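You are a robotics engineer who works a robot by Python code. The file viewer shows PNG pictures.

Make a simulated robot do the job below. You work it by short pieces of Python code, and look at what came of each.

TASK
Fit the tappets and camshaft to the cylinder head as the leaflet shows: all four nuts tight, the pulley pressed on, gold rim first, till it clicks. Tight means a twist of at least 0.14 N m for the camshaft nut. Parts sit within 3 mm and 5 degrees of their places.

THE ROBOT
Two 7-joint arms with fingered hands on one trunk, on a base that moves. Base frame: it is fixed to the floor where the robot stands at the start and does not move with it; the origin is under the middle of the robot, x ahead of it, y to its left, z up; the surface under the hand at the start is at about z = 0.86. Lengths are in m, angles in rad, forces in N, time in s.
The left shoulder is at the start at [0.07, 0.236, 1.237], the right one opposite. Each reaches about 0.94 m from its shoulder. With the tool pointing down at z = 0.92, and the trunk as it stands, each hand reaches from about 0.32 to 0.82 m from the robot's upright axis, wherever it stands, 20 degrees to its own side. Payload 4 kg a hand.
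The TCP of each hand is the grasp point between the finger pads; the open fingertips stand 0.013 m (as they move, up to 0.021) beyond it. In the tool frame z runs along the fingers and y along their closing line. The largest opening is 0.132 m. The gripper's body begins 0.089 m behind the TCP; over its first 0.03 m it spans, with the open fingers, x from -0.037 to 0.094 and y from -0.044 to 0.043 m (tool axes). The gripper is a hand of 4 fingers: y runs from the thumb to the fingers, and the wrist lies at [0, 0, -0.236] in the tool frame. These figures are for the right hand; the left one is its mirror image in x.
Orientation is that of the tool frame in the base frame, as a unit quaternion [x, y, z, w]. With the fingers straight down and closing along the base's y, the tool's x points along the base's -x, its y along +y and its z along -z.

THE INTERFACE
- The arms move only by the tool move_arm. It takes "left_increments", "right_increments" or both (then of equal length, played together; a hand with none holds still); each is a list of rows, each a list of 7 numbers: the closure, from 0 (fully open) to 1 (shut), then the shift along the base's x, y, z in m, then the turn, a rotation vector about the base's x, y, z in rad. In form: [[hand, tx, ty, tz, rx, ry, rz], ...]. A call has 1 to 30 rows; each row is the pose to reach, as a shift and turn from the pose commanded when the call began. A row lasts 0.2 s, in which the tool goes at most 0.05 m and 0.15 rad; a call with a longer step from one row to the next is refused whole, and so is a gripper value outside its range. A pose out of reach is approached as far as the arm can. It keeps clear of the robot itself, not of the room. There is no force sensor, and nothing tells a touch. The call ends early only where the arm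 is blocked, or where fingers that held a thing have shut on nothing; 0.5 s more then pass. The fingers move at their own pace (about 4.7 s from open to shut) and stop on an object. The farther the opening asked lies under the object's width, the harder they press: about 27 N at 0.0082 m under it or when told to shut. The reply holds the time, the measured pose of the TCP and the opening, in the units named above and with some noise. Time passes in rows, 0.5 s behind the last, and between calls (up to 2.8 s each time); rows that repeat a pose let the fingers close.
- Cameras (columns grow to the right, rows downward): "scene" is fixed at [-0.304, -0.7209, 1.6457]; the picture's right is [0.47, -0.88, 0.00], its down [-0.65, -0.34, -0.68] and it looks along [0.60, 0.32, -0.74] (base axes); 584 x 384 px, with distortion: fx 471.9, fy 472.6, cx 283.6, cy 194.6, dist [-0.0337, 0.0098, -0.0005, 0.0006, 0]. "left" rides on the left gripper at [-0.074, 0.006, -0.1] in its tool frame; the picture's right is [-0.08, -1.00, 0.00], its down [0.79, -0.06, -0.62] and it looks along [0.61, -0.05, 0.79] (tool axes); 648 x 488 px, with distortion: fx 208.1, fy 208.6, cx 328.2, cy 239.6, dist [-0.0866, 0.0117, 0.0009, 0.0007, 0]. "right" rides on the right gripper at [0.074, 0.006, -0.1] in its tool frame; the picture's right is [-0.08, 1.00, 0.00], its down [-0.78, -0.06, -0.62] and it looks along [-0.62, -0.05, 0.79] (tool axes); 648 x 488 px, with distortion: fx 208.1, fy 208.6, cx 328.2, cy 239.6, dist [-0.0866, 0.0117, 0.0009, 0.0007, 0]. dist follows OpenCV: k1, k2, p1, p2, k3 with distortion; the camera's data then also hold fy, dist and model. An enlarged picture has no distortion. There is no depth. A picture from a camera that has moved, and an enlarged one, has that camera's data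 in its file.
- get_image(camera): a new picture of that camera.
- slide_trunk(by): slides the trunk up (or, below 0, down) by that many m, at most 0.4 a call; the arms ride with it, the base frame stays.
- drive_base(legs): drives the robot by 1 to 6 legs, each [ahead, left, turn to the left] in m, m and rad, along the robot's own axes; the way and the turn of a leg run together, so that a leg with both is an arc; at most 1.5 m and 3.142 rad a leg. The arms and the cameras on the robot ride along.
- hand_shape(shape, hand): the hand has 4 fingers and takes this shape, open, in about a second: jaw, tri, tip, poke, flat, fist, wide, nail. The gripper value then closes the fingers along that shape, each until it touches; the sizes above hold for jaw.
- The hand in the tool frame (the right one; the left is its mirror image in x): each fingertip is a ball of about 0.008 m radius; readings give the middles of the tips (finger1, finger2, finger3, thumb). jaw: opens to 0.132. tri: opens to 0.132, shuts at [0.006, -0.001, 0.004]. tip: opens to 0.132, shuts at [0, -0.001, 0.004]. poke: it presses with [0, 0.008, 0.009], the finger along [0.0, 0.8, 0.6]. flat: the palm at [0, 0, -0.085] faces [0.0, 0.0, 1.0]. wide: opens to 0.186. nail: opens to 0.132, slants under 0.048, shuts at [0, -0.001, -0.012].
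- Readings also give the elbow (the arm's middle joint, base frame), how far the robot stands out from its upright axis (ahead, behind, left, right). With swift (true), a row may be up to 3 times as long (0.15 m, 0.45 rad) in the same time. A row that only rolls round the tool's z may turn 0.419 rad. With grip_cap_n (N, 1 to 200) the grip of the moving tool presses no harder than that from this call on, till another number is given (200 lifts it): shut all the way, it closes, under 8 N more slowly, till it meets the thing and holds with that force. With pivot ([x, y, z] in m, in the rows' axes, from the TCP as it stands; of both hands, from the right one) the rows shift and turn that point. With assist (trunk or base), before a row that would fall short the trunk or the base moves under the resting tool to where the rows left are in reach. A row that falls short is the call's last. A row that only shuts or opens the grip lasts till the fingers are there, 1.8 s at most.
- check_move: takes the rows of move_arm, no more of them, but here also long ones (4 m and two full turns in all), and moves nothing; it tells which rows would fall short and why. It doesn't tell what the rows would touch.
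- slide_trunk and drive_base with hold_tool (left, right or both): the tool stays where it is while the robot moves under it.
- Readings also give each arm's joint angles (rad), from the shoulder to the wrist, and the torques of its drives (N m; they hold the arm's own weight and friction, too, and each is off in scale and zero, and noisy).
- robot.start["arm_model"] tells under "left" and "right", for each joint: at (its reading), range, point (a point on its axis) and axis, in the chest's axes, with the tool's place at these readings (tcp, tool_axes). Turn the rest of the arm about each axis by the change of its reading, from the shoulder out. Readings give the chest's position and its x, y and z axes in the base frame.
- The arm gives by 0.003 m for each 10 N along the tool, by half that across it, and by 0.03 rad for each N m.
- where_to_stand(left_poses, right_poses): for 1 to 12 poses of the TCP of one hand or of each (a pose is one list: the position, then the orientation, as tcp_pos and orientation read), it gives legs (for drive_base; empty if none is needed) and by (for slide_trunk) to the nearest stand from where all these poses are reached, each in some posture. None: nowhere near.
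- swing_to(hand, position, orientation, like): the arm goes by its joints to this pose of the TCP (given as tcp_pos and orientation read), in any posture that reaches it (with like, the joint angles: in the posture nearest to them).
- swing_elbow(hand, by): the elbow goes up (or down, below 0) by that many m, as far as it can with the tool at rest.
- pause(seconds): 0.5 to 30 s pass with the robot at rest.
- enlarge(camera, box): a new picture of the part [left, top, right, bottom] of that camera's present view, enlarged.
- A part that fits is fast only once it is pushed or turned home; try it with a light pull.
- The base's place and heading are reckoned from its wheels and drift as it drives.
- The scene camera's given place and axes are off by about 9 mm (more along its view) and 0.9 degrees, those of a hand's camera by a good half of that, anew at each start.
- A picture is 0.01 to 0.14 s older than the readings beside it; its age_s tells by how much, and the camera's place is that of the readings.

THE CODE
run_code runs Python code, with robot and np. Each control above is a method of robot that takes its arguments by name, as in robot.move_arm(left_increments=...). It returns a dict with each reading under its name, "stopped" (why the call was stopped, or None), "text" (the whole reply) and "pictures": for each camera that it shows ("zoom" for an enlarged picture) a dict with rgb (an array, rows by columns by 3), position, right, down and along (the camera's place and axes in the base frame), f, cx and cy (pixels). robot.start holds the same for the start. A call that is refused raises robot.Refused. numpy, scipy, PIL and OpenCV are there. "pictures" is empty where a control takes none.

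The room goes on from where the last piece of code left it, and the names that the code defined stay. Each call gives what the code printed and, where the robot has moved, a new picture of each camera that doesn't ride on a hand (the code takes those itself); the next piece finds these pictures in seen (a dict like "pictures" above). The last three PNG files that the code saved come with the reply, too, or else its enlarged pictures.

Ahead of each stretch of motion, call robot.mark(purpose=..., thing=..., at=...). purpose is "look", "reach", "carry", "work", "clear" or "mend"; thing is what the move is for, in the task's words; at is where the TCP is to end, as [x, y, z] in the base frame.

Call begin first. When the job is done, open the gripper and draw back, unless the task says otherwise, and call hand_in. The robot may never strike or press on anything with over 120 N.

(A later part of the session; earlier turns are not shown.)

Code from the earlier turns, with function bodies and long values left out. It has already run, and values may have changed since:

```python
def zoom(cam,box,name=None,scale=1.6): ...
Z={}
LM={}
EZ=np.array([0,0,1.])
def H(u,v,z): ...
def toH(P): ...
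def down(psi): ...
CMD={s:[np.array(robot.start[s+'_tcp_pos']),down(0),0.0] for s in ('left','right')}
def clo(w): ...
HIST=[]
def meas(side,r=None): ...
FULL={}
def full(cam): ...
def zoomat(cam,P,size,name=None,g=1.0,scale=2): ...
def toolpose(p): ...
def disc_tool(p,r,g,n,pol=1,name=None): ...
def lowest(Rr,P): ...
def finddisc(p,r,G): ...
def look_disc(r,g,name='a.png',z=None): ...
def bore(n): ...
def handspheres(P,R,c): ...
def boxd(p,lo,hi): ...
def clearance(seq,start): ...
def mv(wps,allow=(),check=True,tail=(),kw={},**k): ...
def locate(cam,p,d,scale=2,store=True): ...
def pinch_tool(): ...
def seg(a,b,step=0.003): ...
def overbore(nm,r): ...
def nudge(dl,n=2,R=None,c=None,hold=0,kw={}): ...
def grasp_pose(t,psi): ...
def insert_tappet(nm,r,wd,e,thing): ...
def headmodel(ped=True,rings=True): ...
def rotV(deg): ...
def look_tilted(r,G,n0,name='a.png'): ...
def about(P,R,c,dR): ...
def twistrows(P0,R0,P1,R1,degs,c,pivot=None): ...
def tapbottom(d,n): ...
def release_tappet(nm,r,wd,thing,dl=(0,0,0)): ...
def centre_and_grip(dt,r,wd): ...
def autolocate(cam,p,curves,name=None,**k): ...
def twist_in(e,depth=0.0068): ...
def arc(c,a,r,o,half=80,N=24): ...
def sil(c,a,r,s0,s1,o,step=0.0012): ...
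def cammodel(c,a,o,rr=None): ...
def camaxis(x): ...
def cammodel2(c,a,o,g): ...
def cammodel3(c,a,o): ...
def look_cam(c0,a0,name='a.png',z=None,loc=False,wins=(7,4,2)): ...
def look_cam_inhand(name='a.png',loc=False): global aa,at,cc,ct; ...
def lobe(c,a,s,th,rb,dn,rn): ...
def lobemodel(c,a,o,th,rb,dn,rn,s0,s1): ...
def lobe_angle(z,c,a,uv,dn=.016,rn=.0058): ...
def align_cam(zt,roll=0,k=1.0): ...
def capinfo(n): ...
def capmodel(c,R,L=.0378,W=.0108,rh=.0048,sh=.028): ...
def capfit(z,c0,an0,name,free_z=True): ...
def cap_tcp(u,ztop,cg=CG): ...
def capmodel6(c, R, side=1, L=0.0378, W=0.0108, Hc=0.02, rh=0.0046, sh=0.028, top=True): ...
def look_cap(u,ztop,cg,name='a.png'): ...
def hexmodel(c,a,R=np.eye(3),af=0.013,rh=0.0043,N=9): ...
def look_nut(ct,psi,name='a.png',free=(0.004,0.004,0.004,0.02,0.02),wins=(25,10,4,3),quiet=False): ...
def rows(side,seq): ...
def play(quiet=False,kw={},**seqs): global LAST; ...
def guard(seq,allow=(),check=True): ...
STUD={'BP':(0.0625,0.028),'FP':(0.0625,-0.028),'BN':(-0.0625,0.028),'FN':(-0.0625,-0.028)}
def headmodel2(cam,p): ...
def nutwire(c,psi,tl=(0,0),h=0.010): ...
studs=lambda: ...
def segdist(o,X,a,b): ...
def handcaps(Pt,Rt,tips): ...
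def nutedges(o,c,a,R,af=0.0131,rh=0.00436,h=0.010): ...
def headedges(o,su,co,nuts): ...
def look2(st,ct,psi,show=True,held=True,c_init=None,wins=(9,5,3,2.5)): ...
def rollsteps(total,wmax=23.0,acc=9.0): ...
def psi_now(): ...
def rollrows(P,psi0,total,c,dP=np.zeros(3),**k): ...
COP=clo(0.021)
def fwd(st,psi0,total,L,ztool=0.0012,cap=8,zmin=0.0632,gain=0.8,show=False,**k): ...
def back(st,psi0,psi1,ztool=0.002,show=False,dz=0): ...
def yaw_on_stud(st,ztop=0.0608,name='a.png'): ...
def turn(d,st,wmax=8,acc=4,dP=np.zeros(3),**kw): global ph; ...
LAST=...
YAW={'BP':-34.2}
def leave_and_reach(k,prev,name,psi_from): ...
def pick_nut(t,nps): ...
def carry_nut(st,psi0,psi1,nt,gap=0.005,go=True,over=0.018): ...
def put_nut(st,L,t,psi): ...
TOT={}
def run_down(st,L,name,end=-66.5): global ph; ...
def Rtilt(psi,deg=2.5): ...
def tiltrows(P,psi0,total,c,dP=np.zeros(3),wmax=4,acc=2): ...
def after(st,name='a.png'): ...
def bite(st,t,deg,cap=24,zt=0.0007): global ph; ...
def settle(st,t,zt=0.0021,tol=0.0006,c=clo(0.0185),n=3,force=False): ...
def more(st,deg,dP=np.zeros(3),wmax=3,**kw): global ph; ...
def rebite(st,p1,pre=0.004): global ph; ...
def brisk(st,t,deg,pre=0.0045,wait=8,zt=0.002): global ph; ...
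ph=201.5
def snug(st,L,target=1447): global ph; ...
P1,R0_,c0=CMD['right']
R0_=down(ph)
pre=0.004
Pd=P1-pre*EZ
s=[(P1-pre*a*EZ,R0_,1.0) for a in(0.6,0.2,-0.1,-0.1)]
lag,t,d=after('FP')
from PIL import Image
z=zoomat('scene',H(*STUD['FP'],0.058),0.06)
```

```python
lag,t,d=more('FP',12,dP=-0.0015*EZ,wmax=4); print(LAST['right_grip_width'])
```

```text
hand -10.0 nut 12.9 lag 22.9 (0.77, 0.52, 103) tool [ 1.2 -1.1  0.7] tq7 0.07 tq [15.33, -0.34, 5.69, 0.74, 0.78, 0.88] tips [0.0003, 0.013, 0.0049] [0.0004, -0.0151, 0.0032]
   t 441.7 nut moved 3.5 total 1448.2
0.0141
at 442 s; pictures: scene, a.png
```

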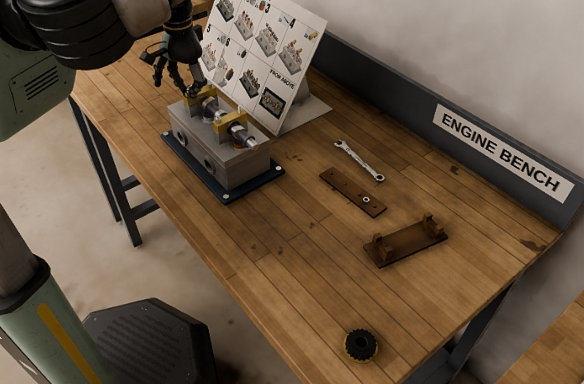

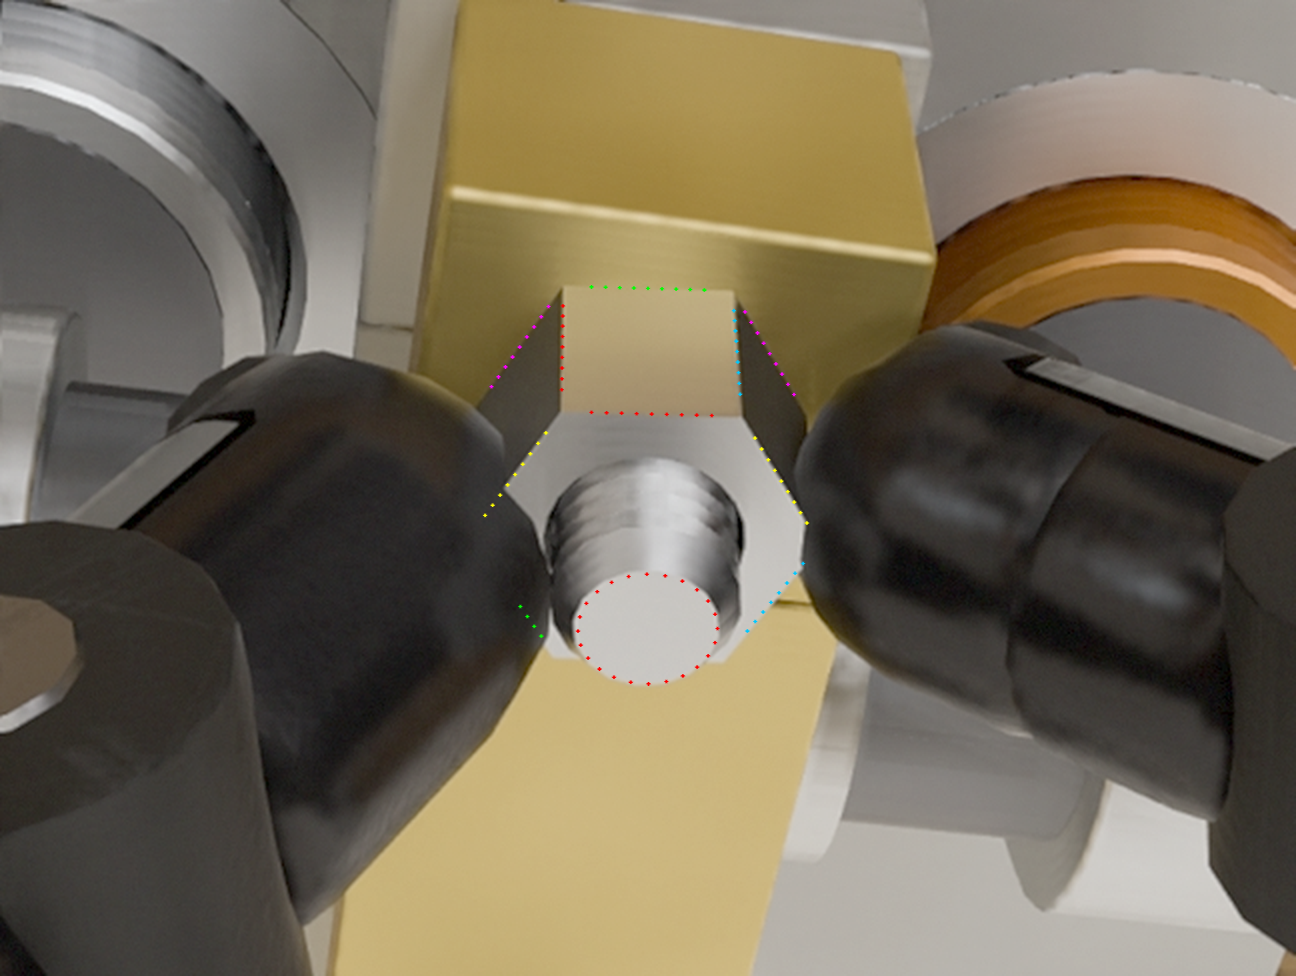

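```python
r=robot.get_image(camera='right'); print([k for k in r], r['text'][:300])
def psi_of(R): return np.degrees(np.arctan2(-R[0,1],R[1,1]))
prev=None
for c,r in HIST:
    if r['clock']<215: continue
    P,R,cl=c['right']; h=toH(np.array(r['right_tcp_pos']))
    if abs(abs(h[0])-0.0625)>0.01 or h[2]>0.075: continue
    q7=r['right_joint angles'][6]; dq=0 if prev is None else np.degrees(q7-prev); prev=q7; ft=r['right_fingertips']
    print(r['clock'],'u%+d v%+d'%(np.sign(h[0]),np.sign(h[1])),'z %.1f cmd %.1f'%(1000*h[2],1000*toH(P)[2]),'psi %.0f'%psi_of(R),'dq %.0f'%dq,'c %.2f'%cl,'w',r['right_grip_width'],'f %.1f th %.1f/%.1f'%(1000*ft[1][1],1000*ft[3][1],1000*ft[3][2]),'tq7',r['right_joint torques'][6],'tq1',r['right_joint torques'][0])
```

```text
['stopped', 'text', 'taken', 'pictures'] taken
215.3 u+1 v+1 z 65.9 cmd 68.4 psi -128 dq 0 c 0.84 w 0.0219 f 17.8 th -20.0/3.3 tq7 0.01 tq1 17.65
219.8 u+1 v+1 z 65.1 cmd 67.3 psi -66 dq 293 c 1.00 w 0.0076 f 11.9 th -14.1/4.5 tq7 0.04 tq1 18.34
224.2 u+1 v+1 z 64.7 cmd 67.3 psi -124 dq -297 c 0.84 w 0.0214 f 17.7 th -20.5/3.9 tq7 0.02 tq1 18.27
228.8 u+1 v+1 z 63.6 cmd 66.3 psi -62 dq 294 c 1.00 w 0.0112 f 12.0 th -13.3/3.0 tq7 0.03 tq1 18.52
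233.2 u+1 v+1 z 63.8 cmd 66.8 psi -120 dq -297 c 0.84 w 0.0211 f 17.6 th -19.9/2.5 tq7 0.04 tq1 18.34
238.1 u+1 v+1 z 64.7 cmd 66.4 psi -64 dq 300 c 1.00 w 0.0082 f 12.2 th -14.4/4.7 tq7 0.03 tq1 19.75
242.7 u+1 v+1 z 65.0 cmd 66.4 psi -122 dq -298 c 0.84 w 0.0189 f 19.2 th -19.7/3.8 tq7 0.07 tq1 18.35
246.1 u+1 v+1 z 70.0 cmd 66.3 psi 53 dq 180 c 1.00 w 0.0085 f 9.7 th -3.7/-2.2 tq7 0.1 tq1 11.8
248.4 u+1 v+1 z 64.7 cmd 66.3 psi -8 dq 61 c 0.84 w 0.0212 f 19.4 th -20.6/4.7 tq7 -0.02 tq1 17.89
251.0 u+1 v+1 z 62.1 cmd 64.7 psi -39 dq 31 c 1.00 w 0.01 f 12.7 th -12.9/2.3 tq7 0.01 tq1 17.09
252.3 u+1 v+1 z 63.8 cmd 64.7 psi -61 dq 21 c 1.00 w 0.0094 f 12.7 th -14.4/3.6 tq7 0.24 tq1 16.71
254.2 u+1 v+1 z 63.2 cmd 64.7 psi 3 dq -63 c 0.84 w 0.0209 f 18.5 th -19.9/3.2 tq7 0.05 tq1 18.39
256.8 u+1 v+1 z 62.7 cmd 64.7 psi -17 dq 19 c 1.00 w 0.0106 f 12.1 th -12.8/2.8 tq7 0.07 tq1 17.72
258.0 u+1 v+1 z 61.8 cmd 64.7 psi -33 dq 16 c 1.00 w 0.0106 f 12.6 th -12.8/2.8 tq7 0.14 tq1 17.45
259.2 u+1 v+1 z 62.0 cmd 64.7 psi -48 dq 14 c 1.00 w 0.0111 f 12.6 th -12.8/2.8 tq7 0.13 tq1 18.55
263.9 u+1 v+1 z 61.3 cmd 64.4 psi -40 dq -7 c 1.00 w 0.0098 f 10.5 th -13.2/2.0 tq7 0.13 tq1 16.67
264.6 u+1 v+1 z 61.4 cmd 64.4 psi -46 dq 5 c 1.00 w 0.0098 f 10.5 th -13.2/2.0 tq7 0.15 tq1 17.2
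267.2 u+1 v+1 z 62.6 cmd 63.9 psi -56 dq 10 c 1.00 w 0.0102 f 10.5 th -13.2/2.0 tq7 0.15 tq1 16.55
287.9 u-1 v-1 z 74.7 cmd 76.6 psi -147 dq -265 c 1.00 w 0.0111 f 11.1 th -13.5/3.4 tq7 -0.02 tq1 13.84
289.2 u-1 v-1 z 66.5 cmd 67.2 psi -147 dq 0 c 1.00 w 0.0105 f 11.6 th -13.5/3.4 tq7 0.0 tq1 12.69
292.4 u-1 v-1 z 65.5 cmd 67.0 psi -66 dq 280 c 1.00 w 0.0104 f 11.6 th -13.5/3.4 tq7 0.05 tq1 13.21
296.9 u-1 v-1 z 63.8 cmd 68.0 psi -124 dq -302 c 0.84 w 0.0217 f 18.9 th -20.1/2.8 tq7 0.04 tq1 14.6
301.4 u-1 v-1 z 66.0 cmd 68.4 psi -66 dq 302 c 1.00 w 0.0097 f 12.5 th -13.1/3.1 tq7 0.05 tq1 14.59
306.1 u-1 v-1 z 66.4 cmd 68.6 psi -125 dq -301 c 0.84 w 0.0207 f 18.3 th -20.5/4.5 tq7 -0.02 tq1 13.93
310.6 u-1 v-1 z 64.2 cmd 66.5 psi -66 dq 301 c 1.00 w 0.0102 f 12.1 th -13.0/2.4 tq7 0.03 tq1 13.28
315.0 u-1 v-1 z 64.3 cmd 66.7 psi -124 dq -302 c 0.84 w 0.0212 f 18.8 th -20.3/3.3 tq7 0.06 tq1 14.54
320.0 u-1 v-1 z 63.0 cmd 66.3 psi -66 dq 302 c 1.00 w 0.0099 f 12.8 th -13.4/2.6 tq7 0.07 tq1 15.7
324.5 u-1 v-1 z 64.4 cmd 66.5 psi -125 dq -302 c 0.84 w 0.0204 f 18.5 th -19.5/3.8 tq7 -0.01 tq1 14.34
329.4 u-1 v-1 z 66.7 cmd 66.3 psi -63 dq 299 c 1.00 w 0.0117 f 10.5 th -13.8/2.7 tq7 0.07 tq1 12.77
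332.4 u-1 v-1 z 62.7 cmd 65.3 psi 3 dq -70 c 0.84 w 0.0195 f 17.8 th -19.8/4.2 tq7 0.08 tq1 13.6
335.3 u-1 v-1 z 62.3 cmd 63.4 psi -21 dq 25 c 1.00 w 0.0076 f 12.1 th -11.1/2.3 tq7 0.0 tq1 16.1
337.5 u-1 v-1 z 59.6 cmd 63.4 psi 3 dq -25 c 0.84 w 0.0213 f 18.4 th -20.4/3.9 tq7 0.01 tq1 13.97
340.0 u-1 v-1 z 61.0 cmd 64.2 psi 3 dq 0 c 1.00 w 0.0167 f 14.3 th -13.8/1.7 tq7 -0.08 tq1 13.5
341.1 u-1 v-1 z 63.3 cmd 66.3 psi 3 dq 0 c 0.86 w 0.019 f 16.0 th -18.6/3.5 tq7 0.05 tq1 13.97
341.8 u-1 v-1 z 63.0 cmd 65.6 psi 3 dq 0 c 0.86 w 0.0191 f 16.0 th -18.6/3.5 tq7 0.04 tq1 13.25
342.4 u-1 v-1 z 62.8 cmd 65.4 psi 3 dq 0 c 0.86 w 0.0191 f 16.0 th -18.6/3.5 tq7 0.06 tq1 13.14
344.8 u-1 v-1 z 63.7 cmd 65.4 psi 3 dq 0 c 1.00 w 0.0101 f 11.0 th -14.2/3.0 tq7 0.01 tq1 14.18
346.0 u-1 v-1 z 61.7 cmd 64.9 psi -5 dq 8 c 1.00 w 0.0107 f 11.0 th -14.2/3.0 tq7 0.06 tq1 13.76
347.3 u-1 v-1 z 67.4 cmd 64.9 psi -13 dq 8 c 1.00 w 0.0097 f 7.4 th -10.2/0.8 tq7 0.15 tq1 9.99
349.1 u-1 v-1 z 63.9 cmd 64.9 psi -2 dq -9 c 0.86 w 0.0196 f 14.5 th -17.0/2.2 tq7 0.07 tq1 14.23
350.0 u-1 v-1 z 62.7 cmd 65.3 psi -2 dq -0 c 0.86 w 0.0195 f 16.6 th -18.7/2.6 tq7 -0.02 tq1 14.14
352.8 u-1 v-1 z 62.8 cmd 61.3 psi -8 dq 6 c 1.00 w 0.011 f 10.4 th -13.1/3.2 tq7 0.13 tq1 11.22
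355.3 u-1 v-1 z 62.5 cmd 61.3 psi -16 dq 8 c 1.00 w 0.0111 f 10.4 th -12.8/3.9 tq7 0.26 tq1 12.27
356.2 u-1 v-1 z 62.5 cmd 61.3 psi -22 dq 7 c 1.00 w 0.0111 f 10.4 th -12.8/3.9 tq7 0.27 tq1 11.64
357.1 u-1 v-1 z 60.8 cmd 61.3 psi -28 dq 6 c 1.00 w 0.0105 f 10.4 th -12.8/3.9 tq7 0.2 tq1 11.93
358.9 u-1 v-1 z 62.9 cmd 65.3 psi -5 dq -22 c 0.86 w 0.02 f 17.1 th -19.0/2.7 tq7 0.02 tq1 13.49
364.2 u-1 v-1 z 63.3 cmd 64.9 psi -49 dq 44 c 0.86 w 0.0183 f 12.8 th -14.9/1.8 tq7 0.01 tq1 14.15
382.9 u+1 v-1 z 65.5 cmd 67.9 psi -158 dq -242 c 1.00 w 0.0114 f 12.2 th -13.8/2.1 tq7 0.05 tq1 14.77
386.0 u+1 v-1 z 65.5 cmd 67.7 psi -61 dq 262 c 1.00 w 0.0116 f 12.2 th -13.8/2.3 tq7 0.05 tq1 15.35
390.5 u+1 v-1 z 64.8 cmd 68.7 psi -119 dq -297 c 0.84 w 0.0218 f 18.1 th -20.1/2.6 tq7 0.05 tq1 17.13
395.4 u+1 v-1 z 65.7 cmd 68.1 psi -61 dq 297 c 1.00 w 0.0095 f 11.5 th -13.9/2.9 tq7 -0.01 tq1 17.04
399.8 u+1 v-1 z 65.5 cmd 68.3 psi -118 dq -298 c 0.84 w 0.0201 f 17.6 th -19.7/2.4 tq7 0.08 tq1 16.73
404.5 u+1 v-1 z 65.2 cmd 66.9 psi -61 dq 298 c 1.00 w 0.0107 f 12.6 th -14.4/3.0 tq7 0.02 tq1 16.99
408.9 u+1 v-1 z 63.8 cmd 67.1 psi -118 dq -299 c 0.84 w 0.0213 f 17.9 th -20.3/1.7 tq7 0.03 tq1 17.33
413.2 u+1 v-1 z 63.2 cmd 66.8 psi -61 dq 299 c 1.00 w 0.013 f 11.5 th -14.1/2.7 tq7 0.03 tq1 15.98
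417.7 u+1 v-1 z 63.0 cmd 67.0 psi -117 dq -299 c 0.84 w 0.0216 f 17.1 th -19.5/2.1 tq7 0.03 tq1 16.5
422.6 u+1 v-1 z 64.3 cmd 66.5 psi -49 dq 288 c 1.00 w 0.0127 f 11.1 th -14.6/2.7 tq7 0.0 tq1 16.76
425.0 u+1 v-1 z 62.4 cmd 65.5 psi 2 dq -51 c 0.86 w 0.0187 f 16.9 th -18.9/4.9 tq7 0.05 tq1 17.48
425.8 u+1 v-1 z 61.4 cmd 64.3 psi 2 dq 0 c 0.86 w 0.0187 f 16.9 th -18.9/4.9 tq7 -0.02 tq1 16.79
432.2 u+1 v-1 z 61.2 cmd 60.3 psi 2 dq -0 c 1.00 w 0.0145 f 15.1 th -15.1/3.2 tq7 -0.01 tq1 13.96
435.5 u+1 v-1 z 61.4 cmd 64.7 psi 2 dq 0 c 1.00 w 0.0144 f 15.1 th -15.1/3.2 tq7 0.06 tq1 17.49
441.7 u+1 v-1 z 60.6 cmd 63.2 psi -10 dq 12 c 1.00 w 0.0141 f 13.0 th -15.1/3.2 tq7 0.07 tq1 15.33
at 442 s; pictures: none, as the robot has not moved
```

```python
P0,R0_,c0=CMD['right']; Pu=P0+0.0036*EZ; p1=9.0
s=[(P0,R0_,COP),(P0+0.002*EZ,down(ph),COP)]+rollrows(Pu,ph,p1-ph,COP,wmax=10,acc=5)
play(right=s,kw=dict(grip_cap_n=8),quiet=True); ph=p1
L1=look2('FP',[0,0,0.003],13.0,show=False); lag,t,d=after('FP'); print(toH(meas('right')[0]))
```

```text
inl 0.76 {'top': [0.39, 0.72, 59.91], 'bot': [0.44, 0.73, 49.91], 'tool': [1.78, -0.75, 2.99], 'tcp': [1.97, 1.81, 62.91]} psi 12.9 offs [  1.02   0.71  -1.23  -0.12  -0.51  -0.68   0.54   0.05 -14.98]
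hand 9.0 nut 12.6 lag 3.6 (0.84, 0.26, 107) tool [ 1.5 -0.8  3.5] tq7 0.07 tq [17.15, 0.58, 6.44, -0.72, 0.09, 0.02] tips [0.0002, 0.0177, 0.0044] [0.0001, -0.019, 0.0025]
   t 444.0 nut moved 0.2 total 1448.5
[ 0.0632 -0.0266  0.0641]
at 444 s; pictures: scene, a.png
```

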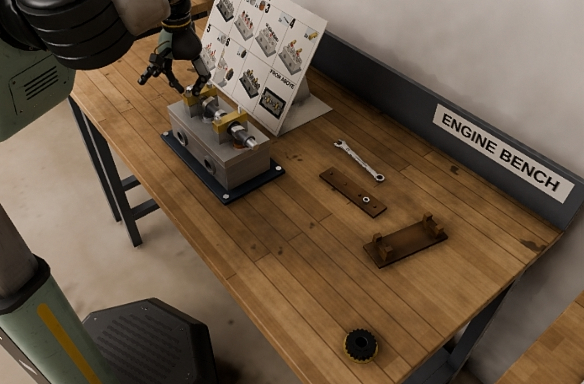

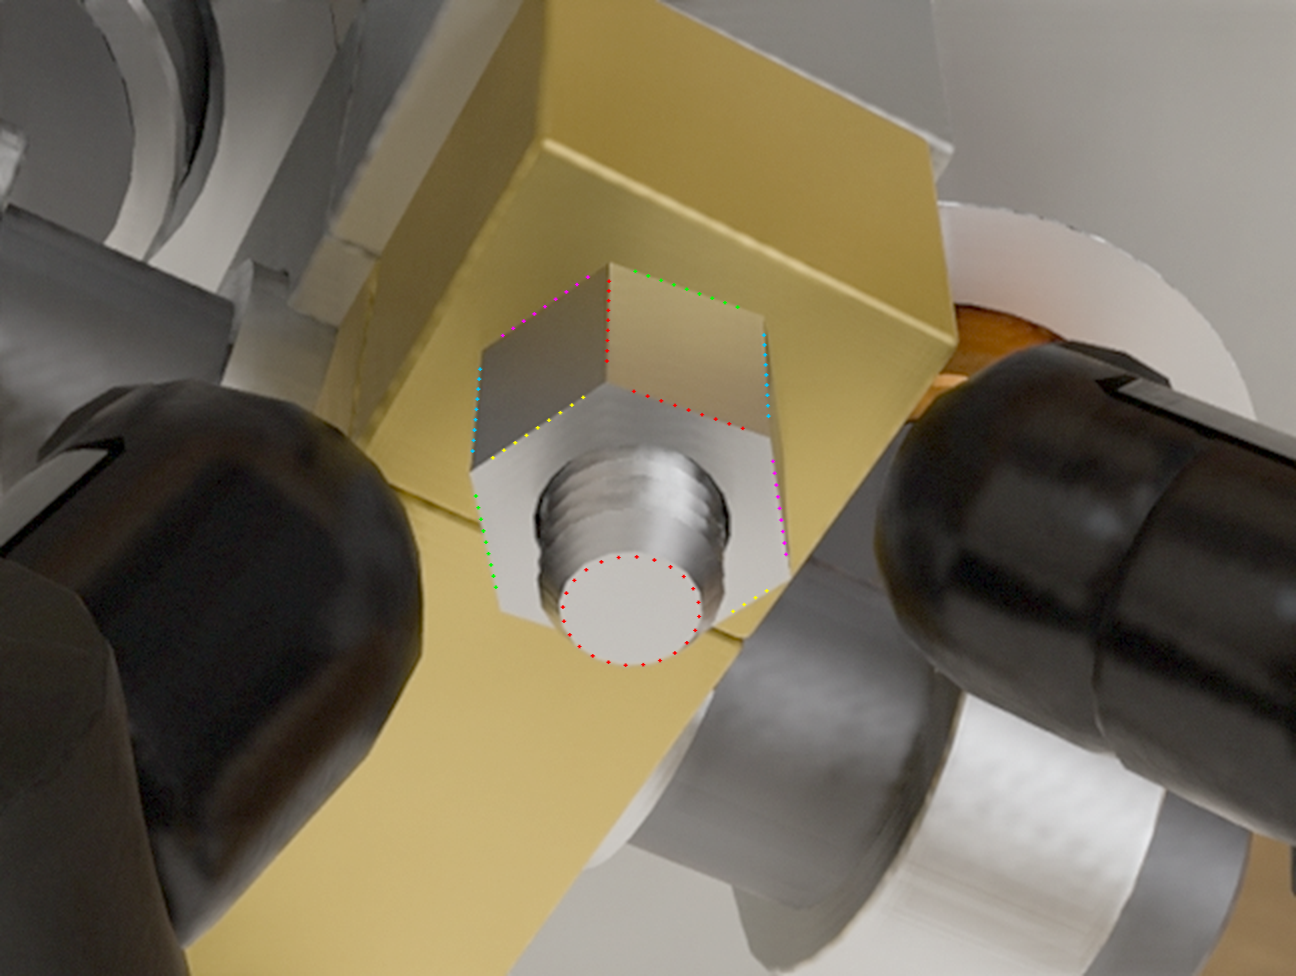

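```python
P0,R0_,c0=CMD['right']; P1=P0+down(ph)@np.array([0.0016,-0.0003,0])+0.0002*EZ; R0_=down(ph)
s=[((P0+P1)/2,R0_,clo(0.019)),(P1,R0_,clo(0.016)),(P1,R0_,1.0),(P1,R0_,1.0)]
play(right=s,kw=dict(grip_cap_n=10),quiet=True); lag,t,d=after('FP'); print(LAST['right_grip_width'],toH(meas('right')[0]))
z=zoomat('scene',H(*STUD['FP'],0.058),0.03); Image.fromarray(z['rgb']).resize((1168,768),Image.LANCZOS).save('h.png')
```

```text
hand 9.0 nut 12.8 lag 3.8 (0.79, 0.27, 67) tool [-0.7 -0.9  5. ] tq7 0.03 tq [16.72, 0.93, 5.59, -0.57, -0.13, 0.13] tips [0.0005, 0.0108, 0.0036] [-0.0003, -0.0127, 0.0021]
   t 446.0 nut moved -0.2 total 1448.3
0.0118 [ 0.0622 -0.0286  0.0642]
at 446 s; pictures: scene, a.png, h.png
```

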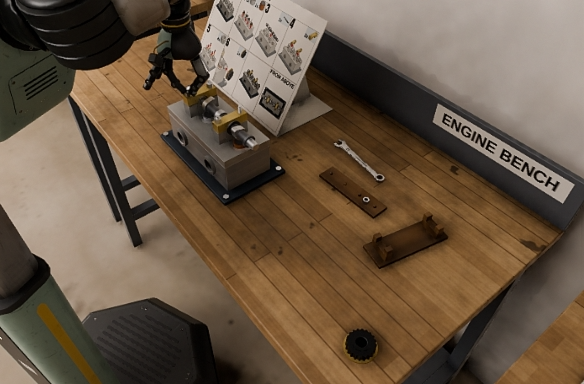

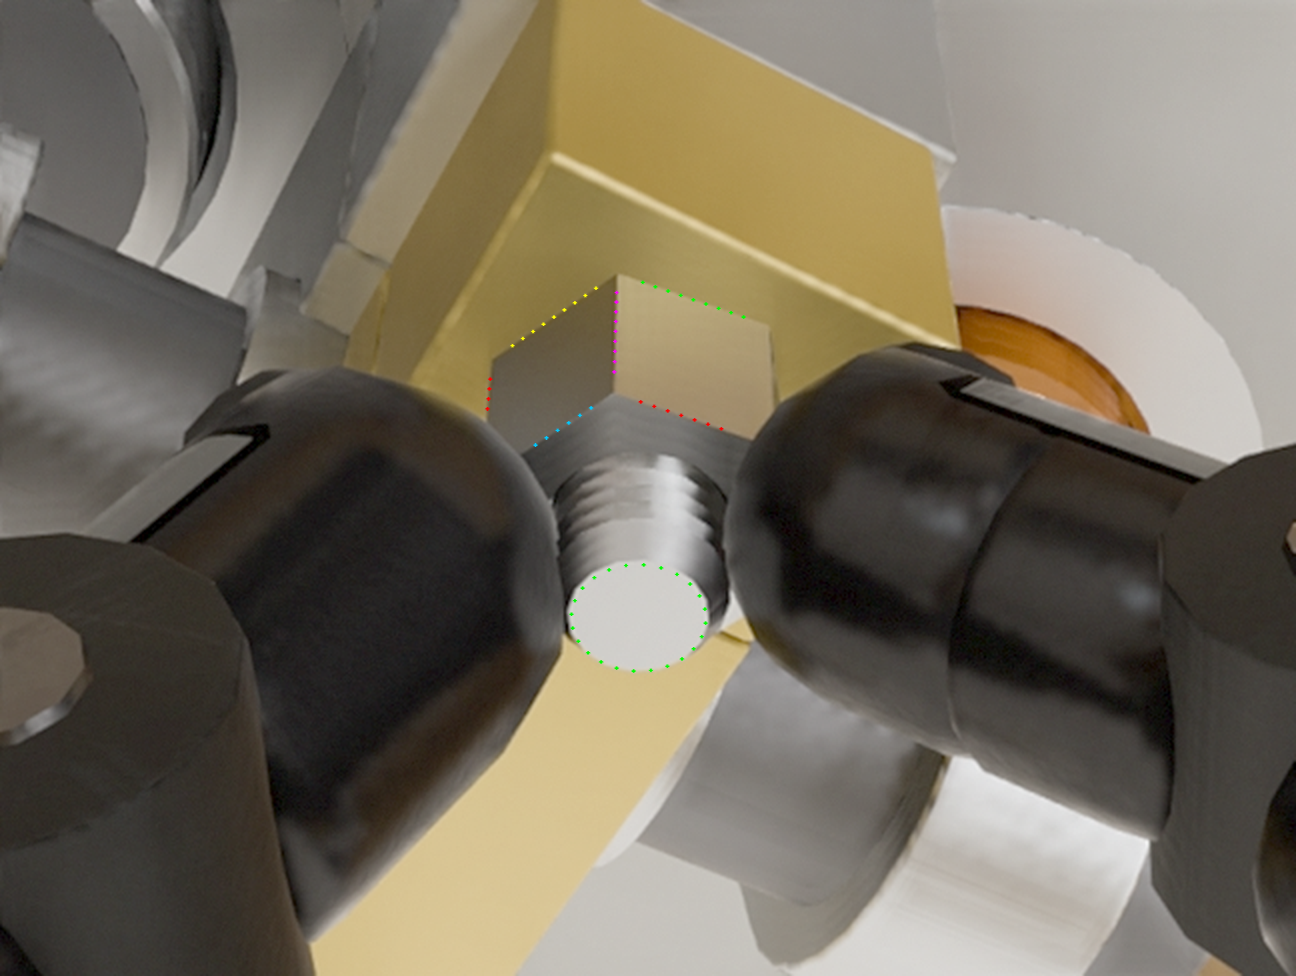

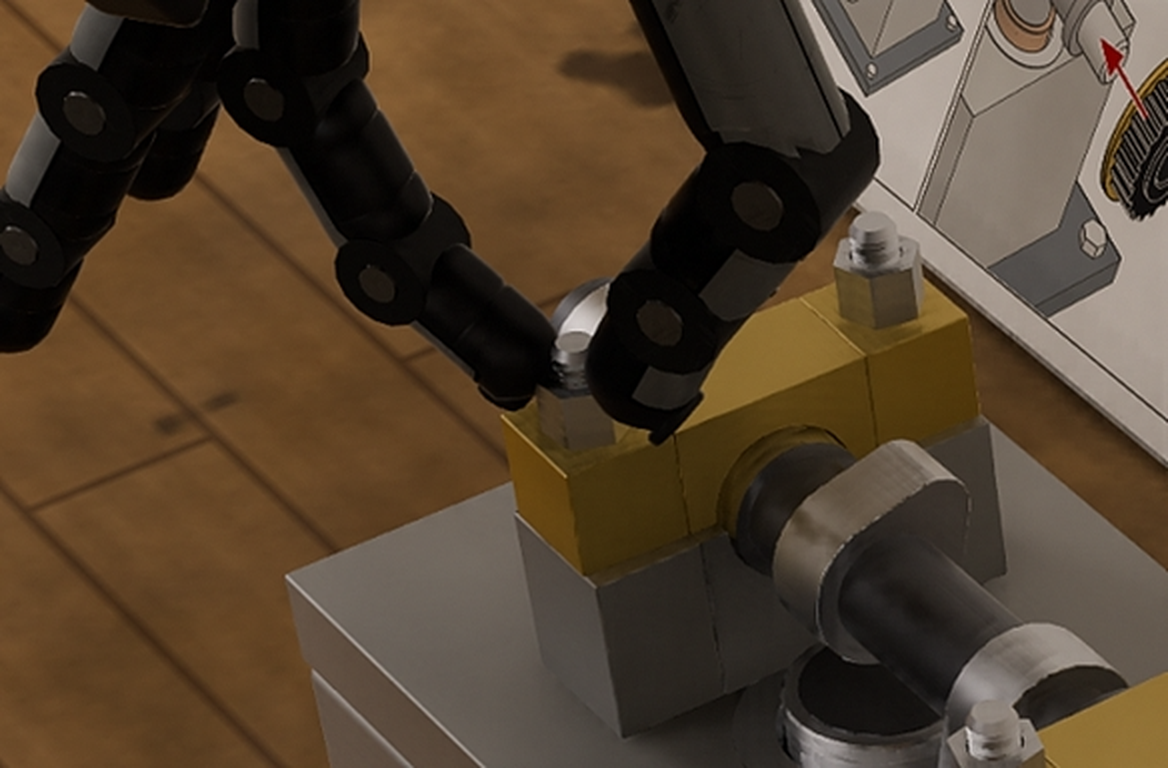

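```python
r=robot.check_move(right_increments=[[1,0,0,0,0,0,0]]); print(list(r), r['text'])
LOG=[]
def step(st,deg,dP=np.zeros(3),wmax=4,**kw):
    global lag,t,d
    lag,t,d=more(st,deg,dP,wmax=wmax,**kw); LOG.append((st,LAST['clock'],ph,lag,TOT[st],LAST['right_joint torques'][6],t.copy(),Z.get('right')))
step('FP',14,dP=-0.0015*EZ,wmax=5)
```

```text
['stopped', 'text', 'every row is in reach', 'right fingertips at the last pose, as now bent (base frame)', 'pictures'] every row is in reach
right fingertips at the last pose, as now bent (base frame): [[0.36, -0.006, 1.028], [0.395, -0.08, 1.023], [0.405, 0.002, 1.029], [0.398, -0.104, 1.025]]
hand -5.0 nut 2.6 lag 7.6 (0.79, 0.37, 61) tool [-1.2 -0.6  4.4] tq7 0.01 tq [14.94, -0.14, 4.82, -0.75, 0.07, 0.21] tips [0.0005, 0.0108, 0.0036] [-0.0003, -0.0127, 0.0021]
   t 447.5 nut moved 10.2 total 1458.5
at 447 s; pictures: scene, a.png
```

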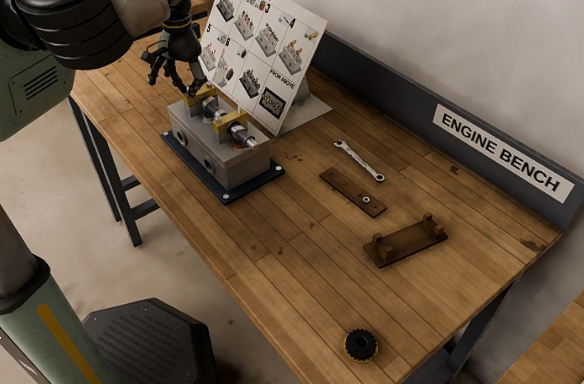

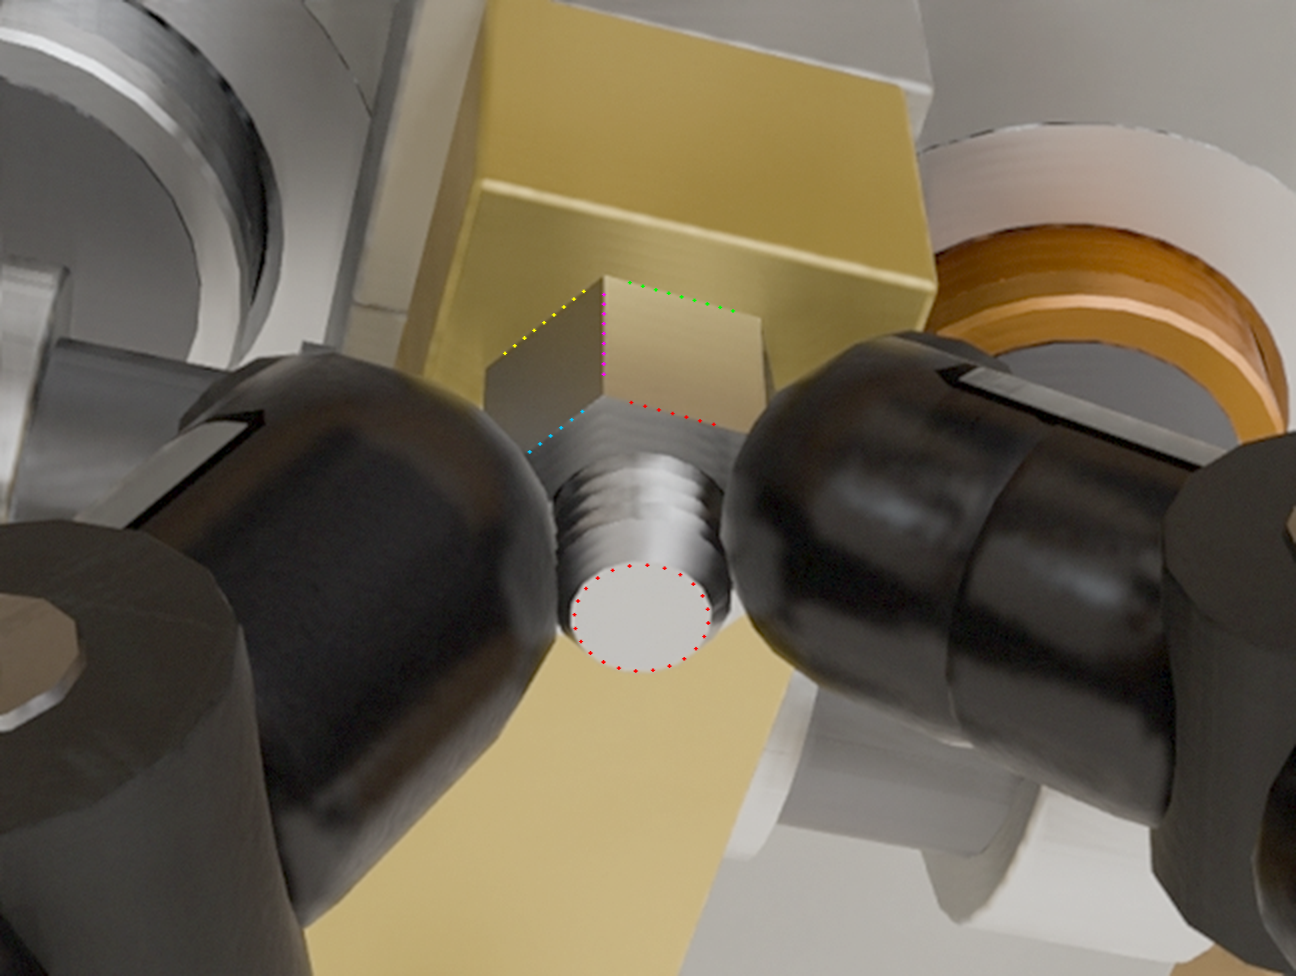

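```python
step('FP',14,wmax=5)
q=[robot.pause(seconds=0.5)['right_joint torques'][6] for i in range(3)]; print(q)
```

```text
hand -19.0 nut -6.8 lag 12.2 (0.71, 0.48, 75) tool [-1.5 -0.8  4.4] tq7 0.07 tq [15.35, 0.42, 4.91, -0.21, -0.09, 0.01] tips [0.0005, 0.0108, 0.0036] [-0.0001, -0.015, 0.0018]
   t 449.0 nut moved 9.4 total 1467.9
[0.02, 0.06, 0.08]
at 450 s; pictures: scene, a.png
```

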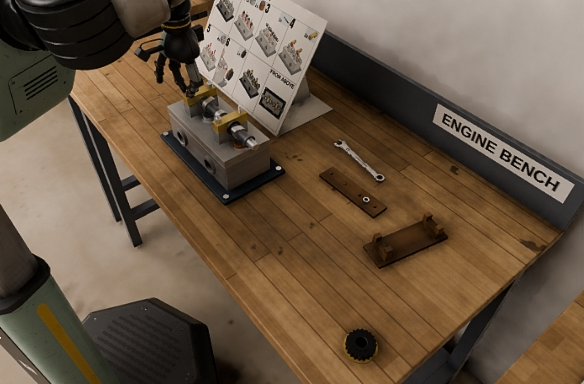

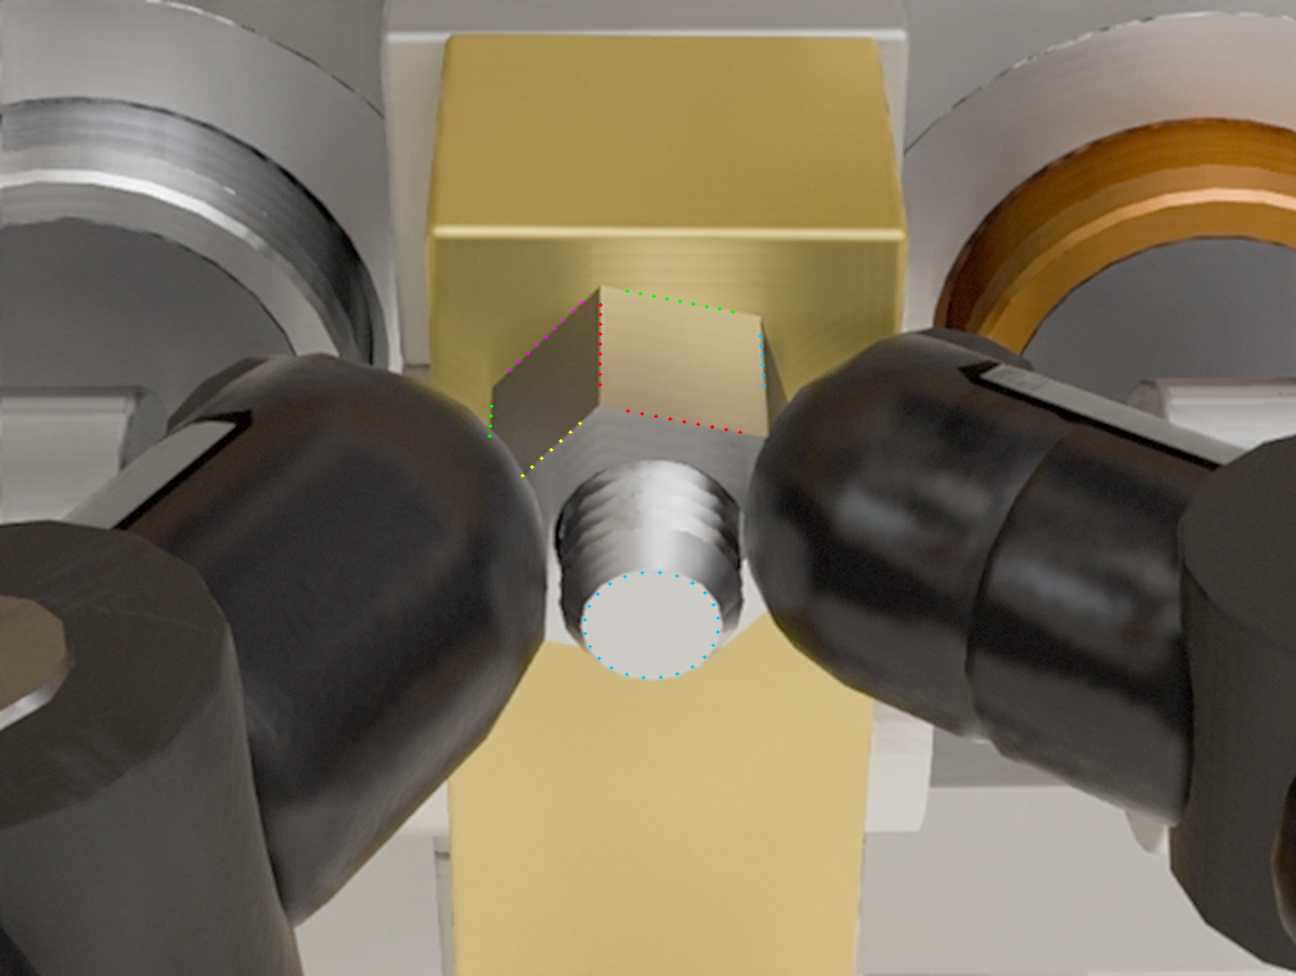

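```python
P1,R0_,c0=CMD['right']; dP=-0.003*EZ+down(ph)@np.array([-0.0005,0,0])
s=[(P1+dP*a,R0_,1.0) for a in(0.33,0.66,1)]+[(P1+dP,R0_,1.0)]*9
play(right=s,kw=dict(grip_cap_n=200),quiet=True); lag,t,d=after('FP'); print(LAST['right_grip_width'],toH(meas('right')[0]))
z=zoomat('scene',H(*STUD['FP'],0.058),0.03); Image.fromarray(z['rgb']).resize((1168,768),Image.LANCZOS).save('h.png')
```

```text
hand -19.0 nut -6.7 lag 12.3 (0.73, 0.49, 67) tool [-1.9 -1.   4.1] tq7 0.05 tq [13.87, 0.04, 3.83, -0.86, 0.27, -0.21] tips [0.0, 0.0098, 0.0037] [0.0002, -0.0139, 0.0024]
   t 452.9 nut moved -0.1 total 1467.8
0.0132 [ 0.0629 -0.0299  0.0643]
at 453 s; pictures: scene, a.png, h.png
```

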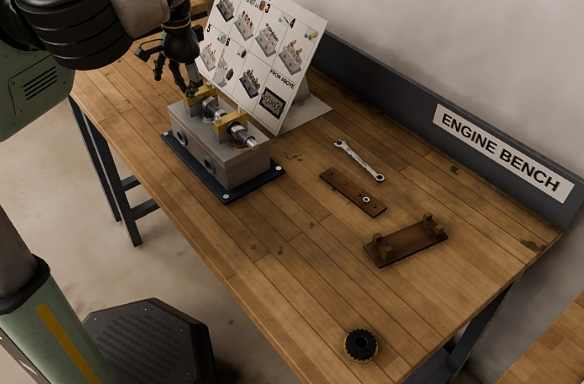

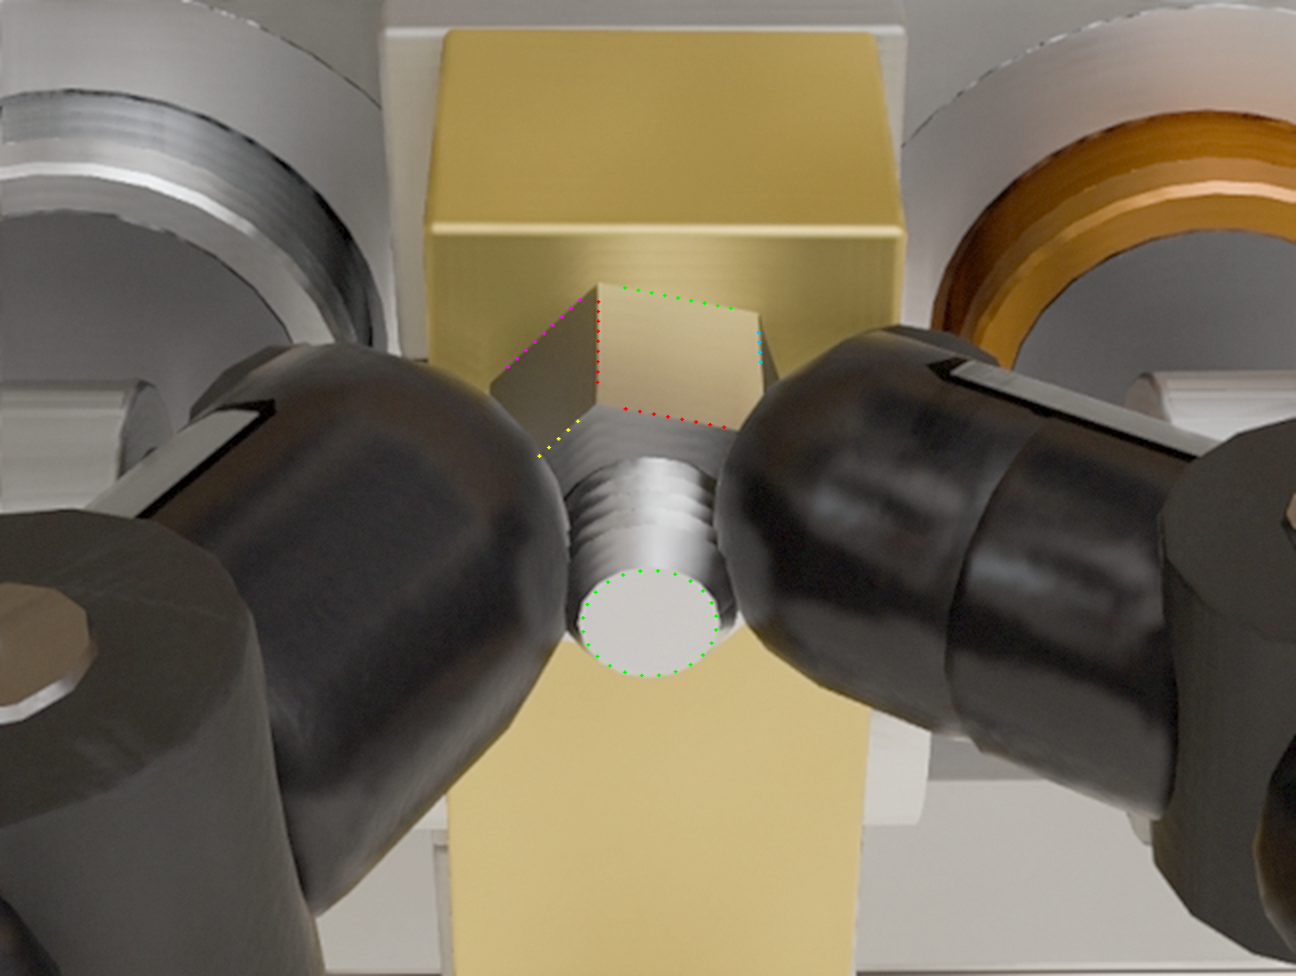

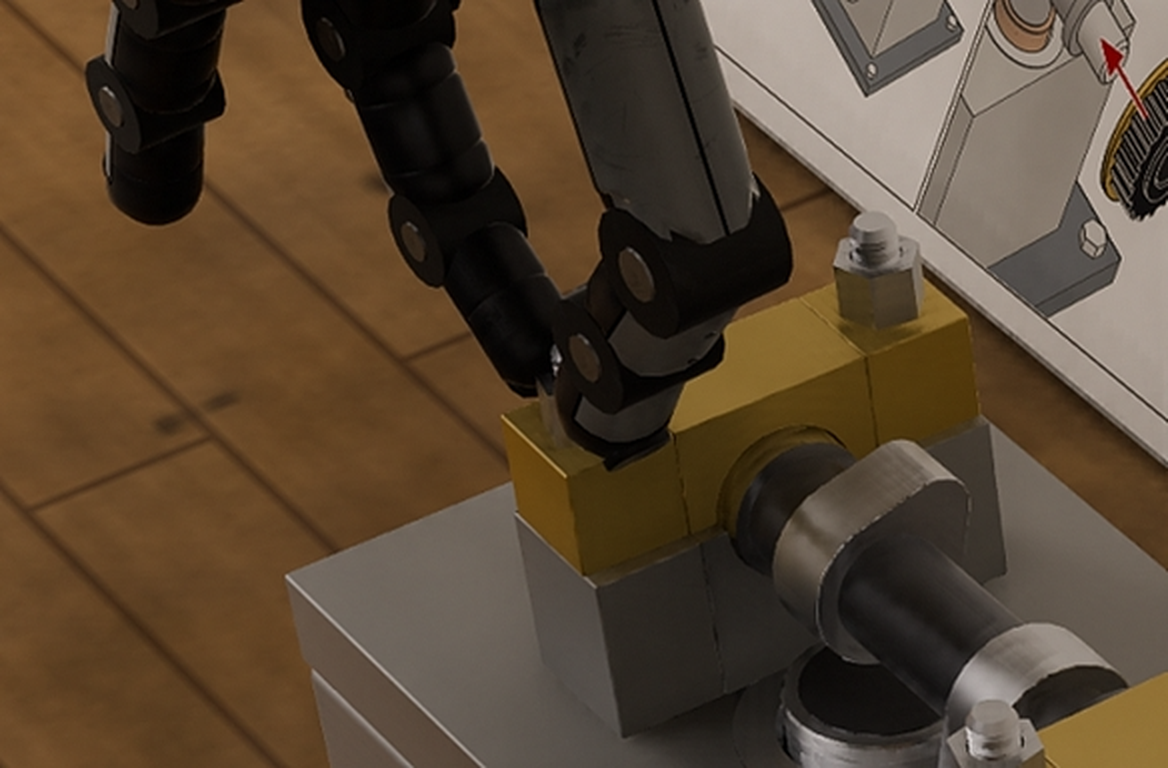

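```python
step('FP',8,dP=down(ph)@np.array([-0.0015,0,0]),wmax=3); print(toH(meas('right')[0]))
```

```text
hand -27.0 nut -7.5 lag 19.5 (0.76, 0.49, 68) tool [-2.4 -0.8  3.9] tq7 0.04 tq [14.2, 0.98, 3.2, -2.38, -0.36, -1.01] tips [-0.0002, 0.0109, 0.0047] [0.0001, -0.014, 0.0016]
   t 454.2 nut moved 0.8 total 1468.6
[ 0.0629 -0.0304  0.0642]
at 454 s; pictures: scene, a.png
```

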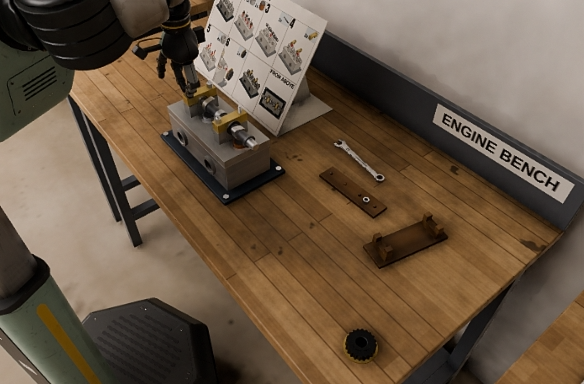

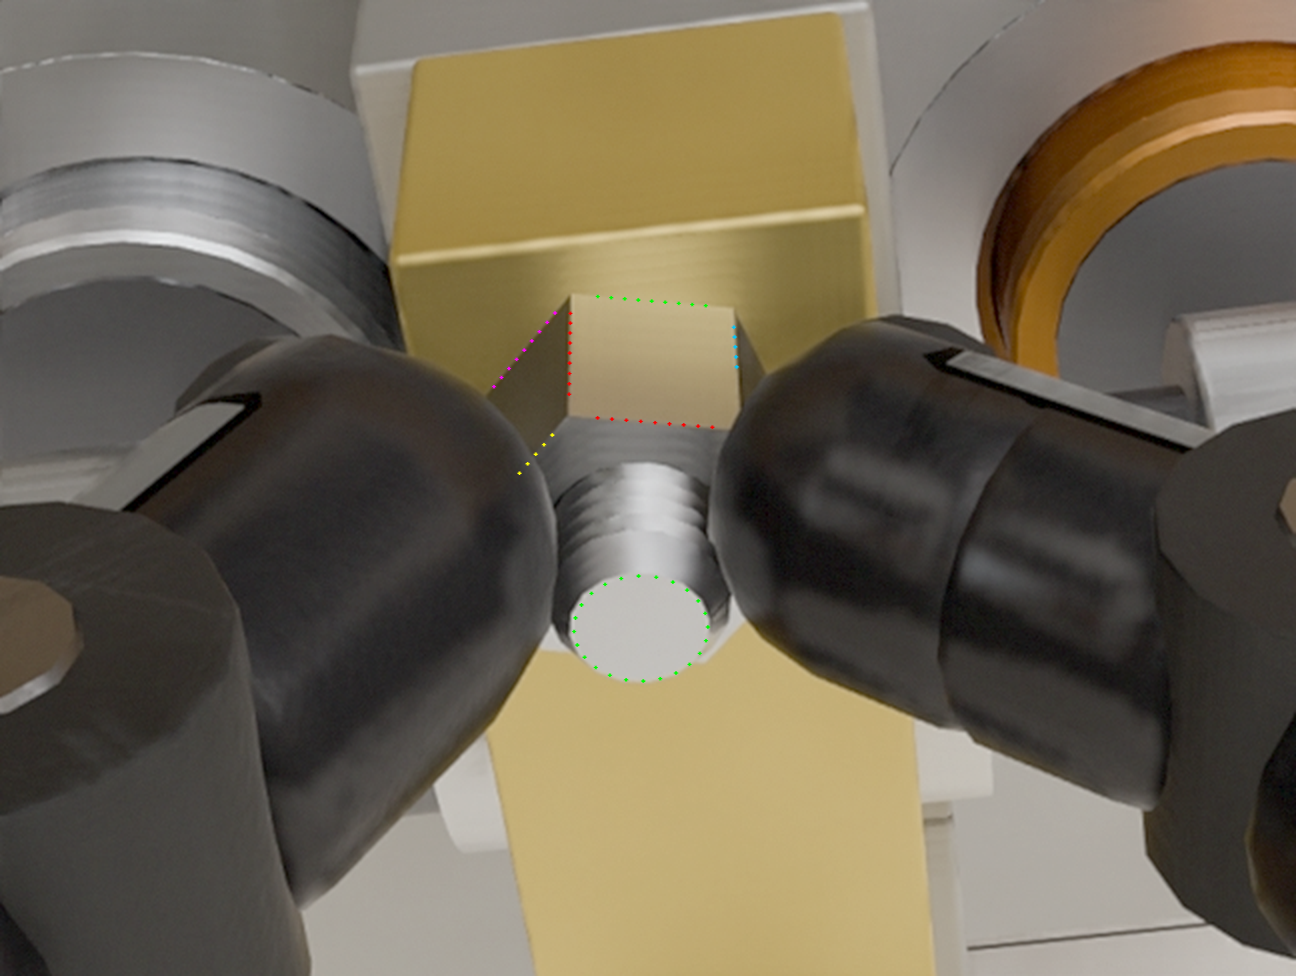

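```python
print({k:np.round(v,3) for k,v in LM.items()})
full('scene'); z=zoom('scene',[312,128,409,192]); Image.fromarray(z['rgb']).resize((1460,960),Image.LANCZOS).save('a.png')
z=zoom('scene',[180,0,370,125]); Image.fromarray(z['rgb']).resize((1460,960),Image.LANCZOS).save('h.png')
p=full('right'); Image.fromarray(FULL['right']['rgb']).resize((1296,976),Image.LANCZOS).save('l.png')
import os; print(os.getcwd(), sorted(os.listdir('.')))
```

```text
{'b1': array([ 0.439, -0.068,  0.962]), 'b2': array([ 0.409, -0.134,  0.962]), 'b3': array([ 0.389, -0.183,  0.962]), 'b4': array([ 0.359, -0.249,  0.962]), 'boltBN': array([ 0.411, -0.315,  0.877]), 'boltBP': array([ 0.522, -0.06 ,  0.877]), 'boltFN': array([ 0.276, -0.257,  0.877]), 'boltFP': array([ 0.387, -0.001,  0.877]), 'cBN': array([ 0.404, -0.297,  0.962]), 'cBP': array([ 0.504, -0.067,  0.962]), 'cFN': array([ 0.294, -0.25 ,  0.962]), 'cFP': array([ 0.394, -0.019,  0.962]), 'capA1': array([ 0.142, -0.517,  0.881]), 'capA2': array([ 0.118, -0.568,  0.881]), 'capB1': array([ 0.66 , -0.433,  0.881]), 'capB2': array([ 0.636, -0.484,  0.881]), 'cuA': array([ 0.297, -0.073,  0.887]), 'cuB': array([ 0.172, -0.41 ,  0.887]), 'leaf': array([ 0.508, -0.249,  0.867]), 'nut1': array([ 0.453, -0.451,  0.88 ]), 'nut2': array([ 0.44 , -0.472,  0.88 ]), 'nut3': array([ 0.429, -0.496,  0.88 ]), 'nut4': array([ 0.411, -0.533,  0.88 ]), 'pul': array([ 0.097, -0.65 ,  0.882]), 'ring': array([ 0.501, -0.533,  0.87 ]), 'sBN': array([ 0.4  , -0.227,  1.03 ]), 'sBP': array([ 0.45 , -0.113,  1.03 ]), 'sFN': array([ 0.349, -0.205,  1.03 ]), 'sFP': array([ 0.398, -0.09 ,  1.03 ]), 'stA': array([ 0.224, -0.222,  0.888]), 'stB': array([ 0.327, -0.463,  0.887]), 't_1': array([ 0.55 , -0.565,  0.862]), 't_2': array([ 0.587, -0.58 ,  0.862]), 't_3':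 array([ 0.124, -0.379,  0.862]), 't_4': array([ 0.629, -0.599,  0.862]), 't_stain': array([ 0.475, -0.339,  0.862]), 't_5': array([ 0.241, -0.429,  0.862]), 't_6': array([ 0.278, -0.445,  0.862]), 't_7': array([ 0.201, -0.412,  0.862])}
/workdir/runs/start0 ['.link', '.mark', '.new', '.shown', 'a.png', 'a0.png', 'c.png', 'f.png', 'h.png', 'l.png', 'lh.png', 'now.json', 'pics', 'printed.txt', 's.png', 's1.png', 's2.png']
at 454 s; pictures: a.png, h.png, l.png
```

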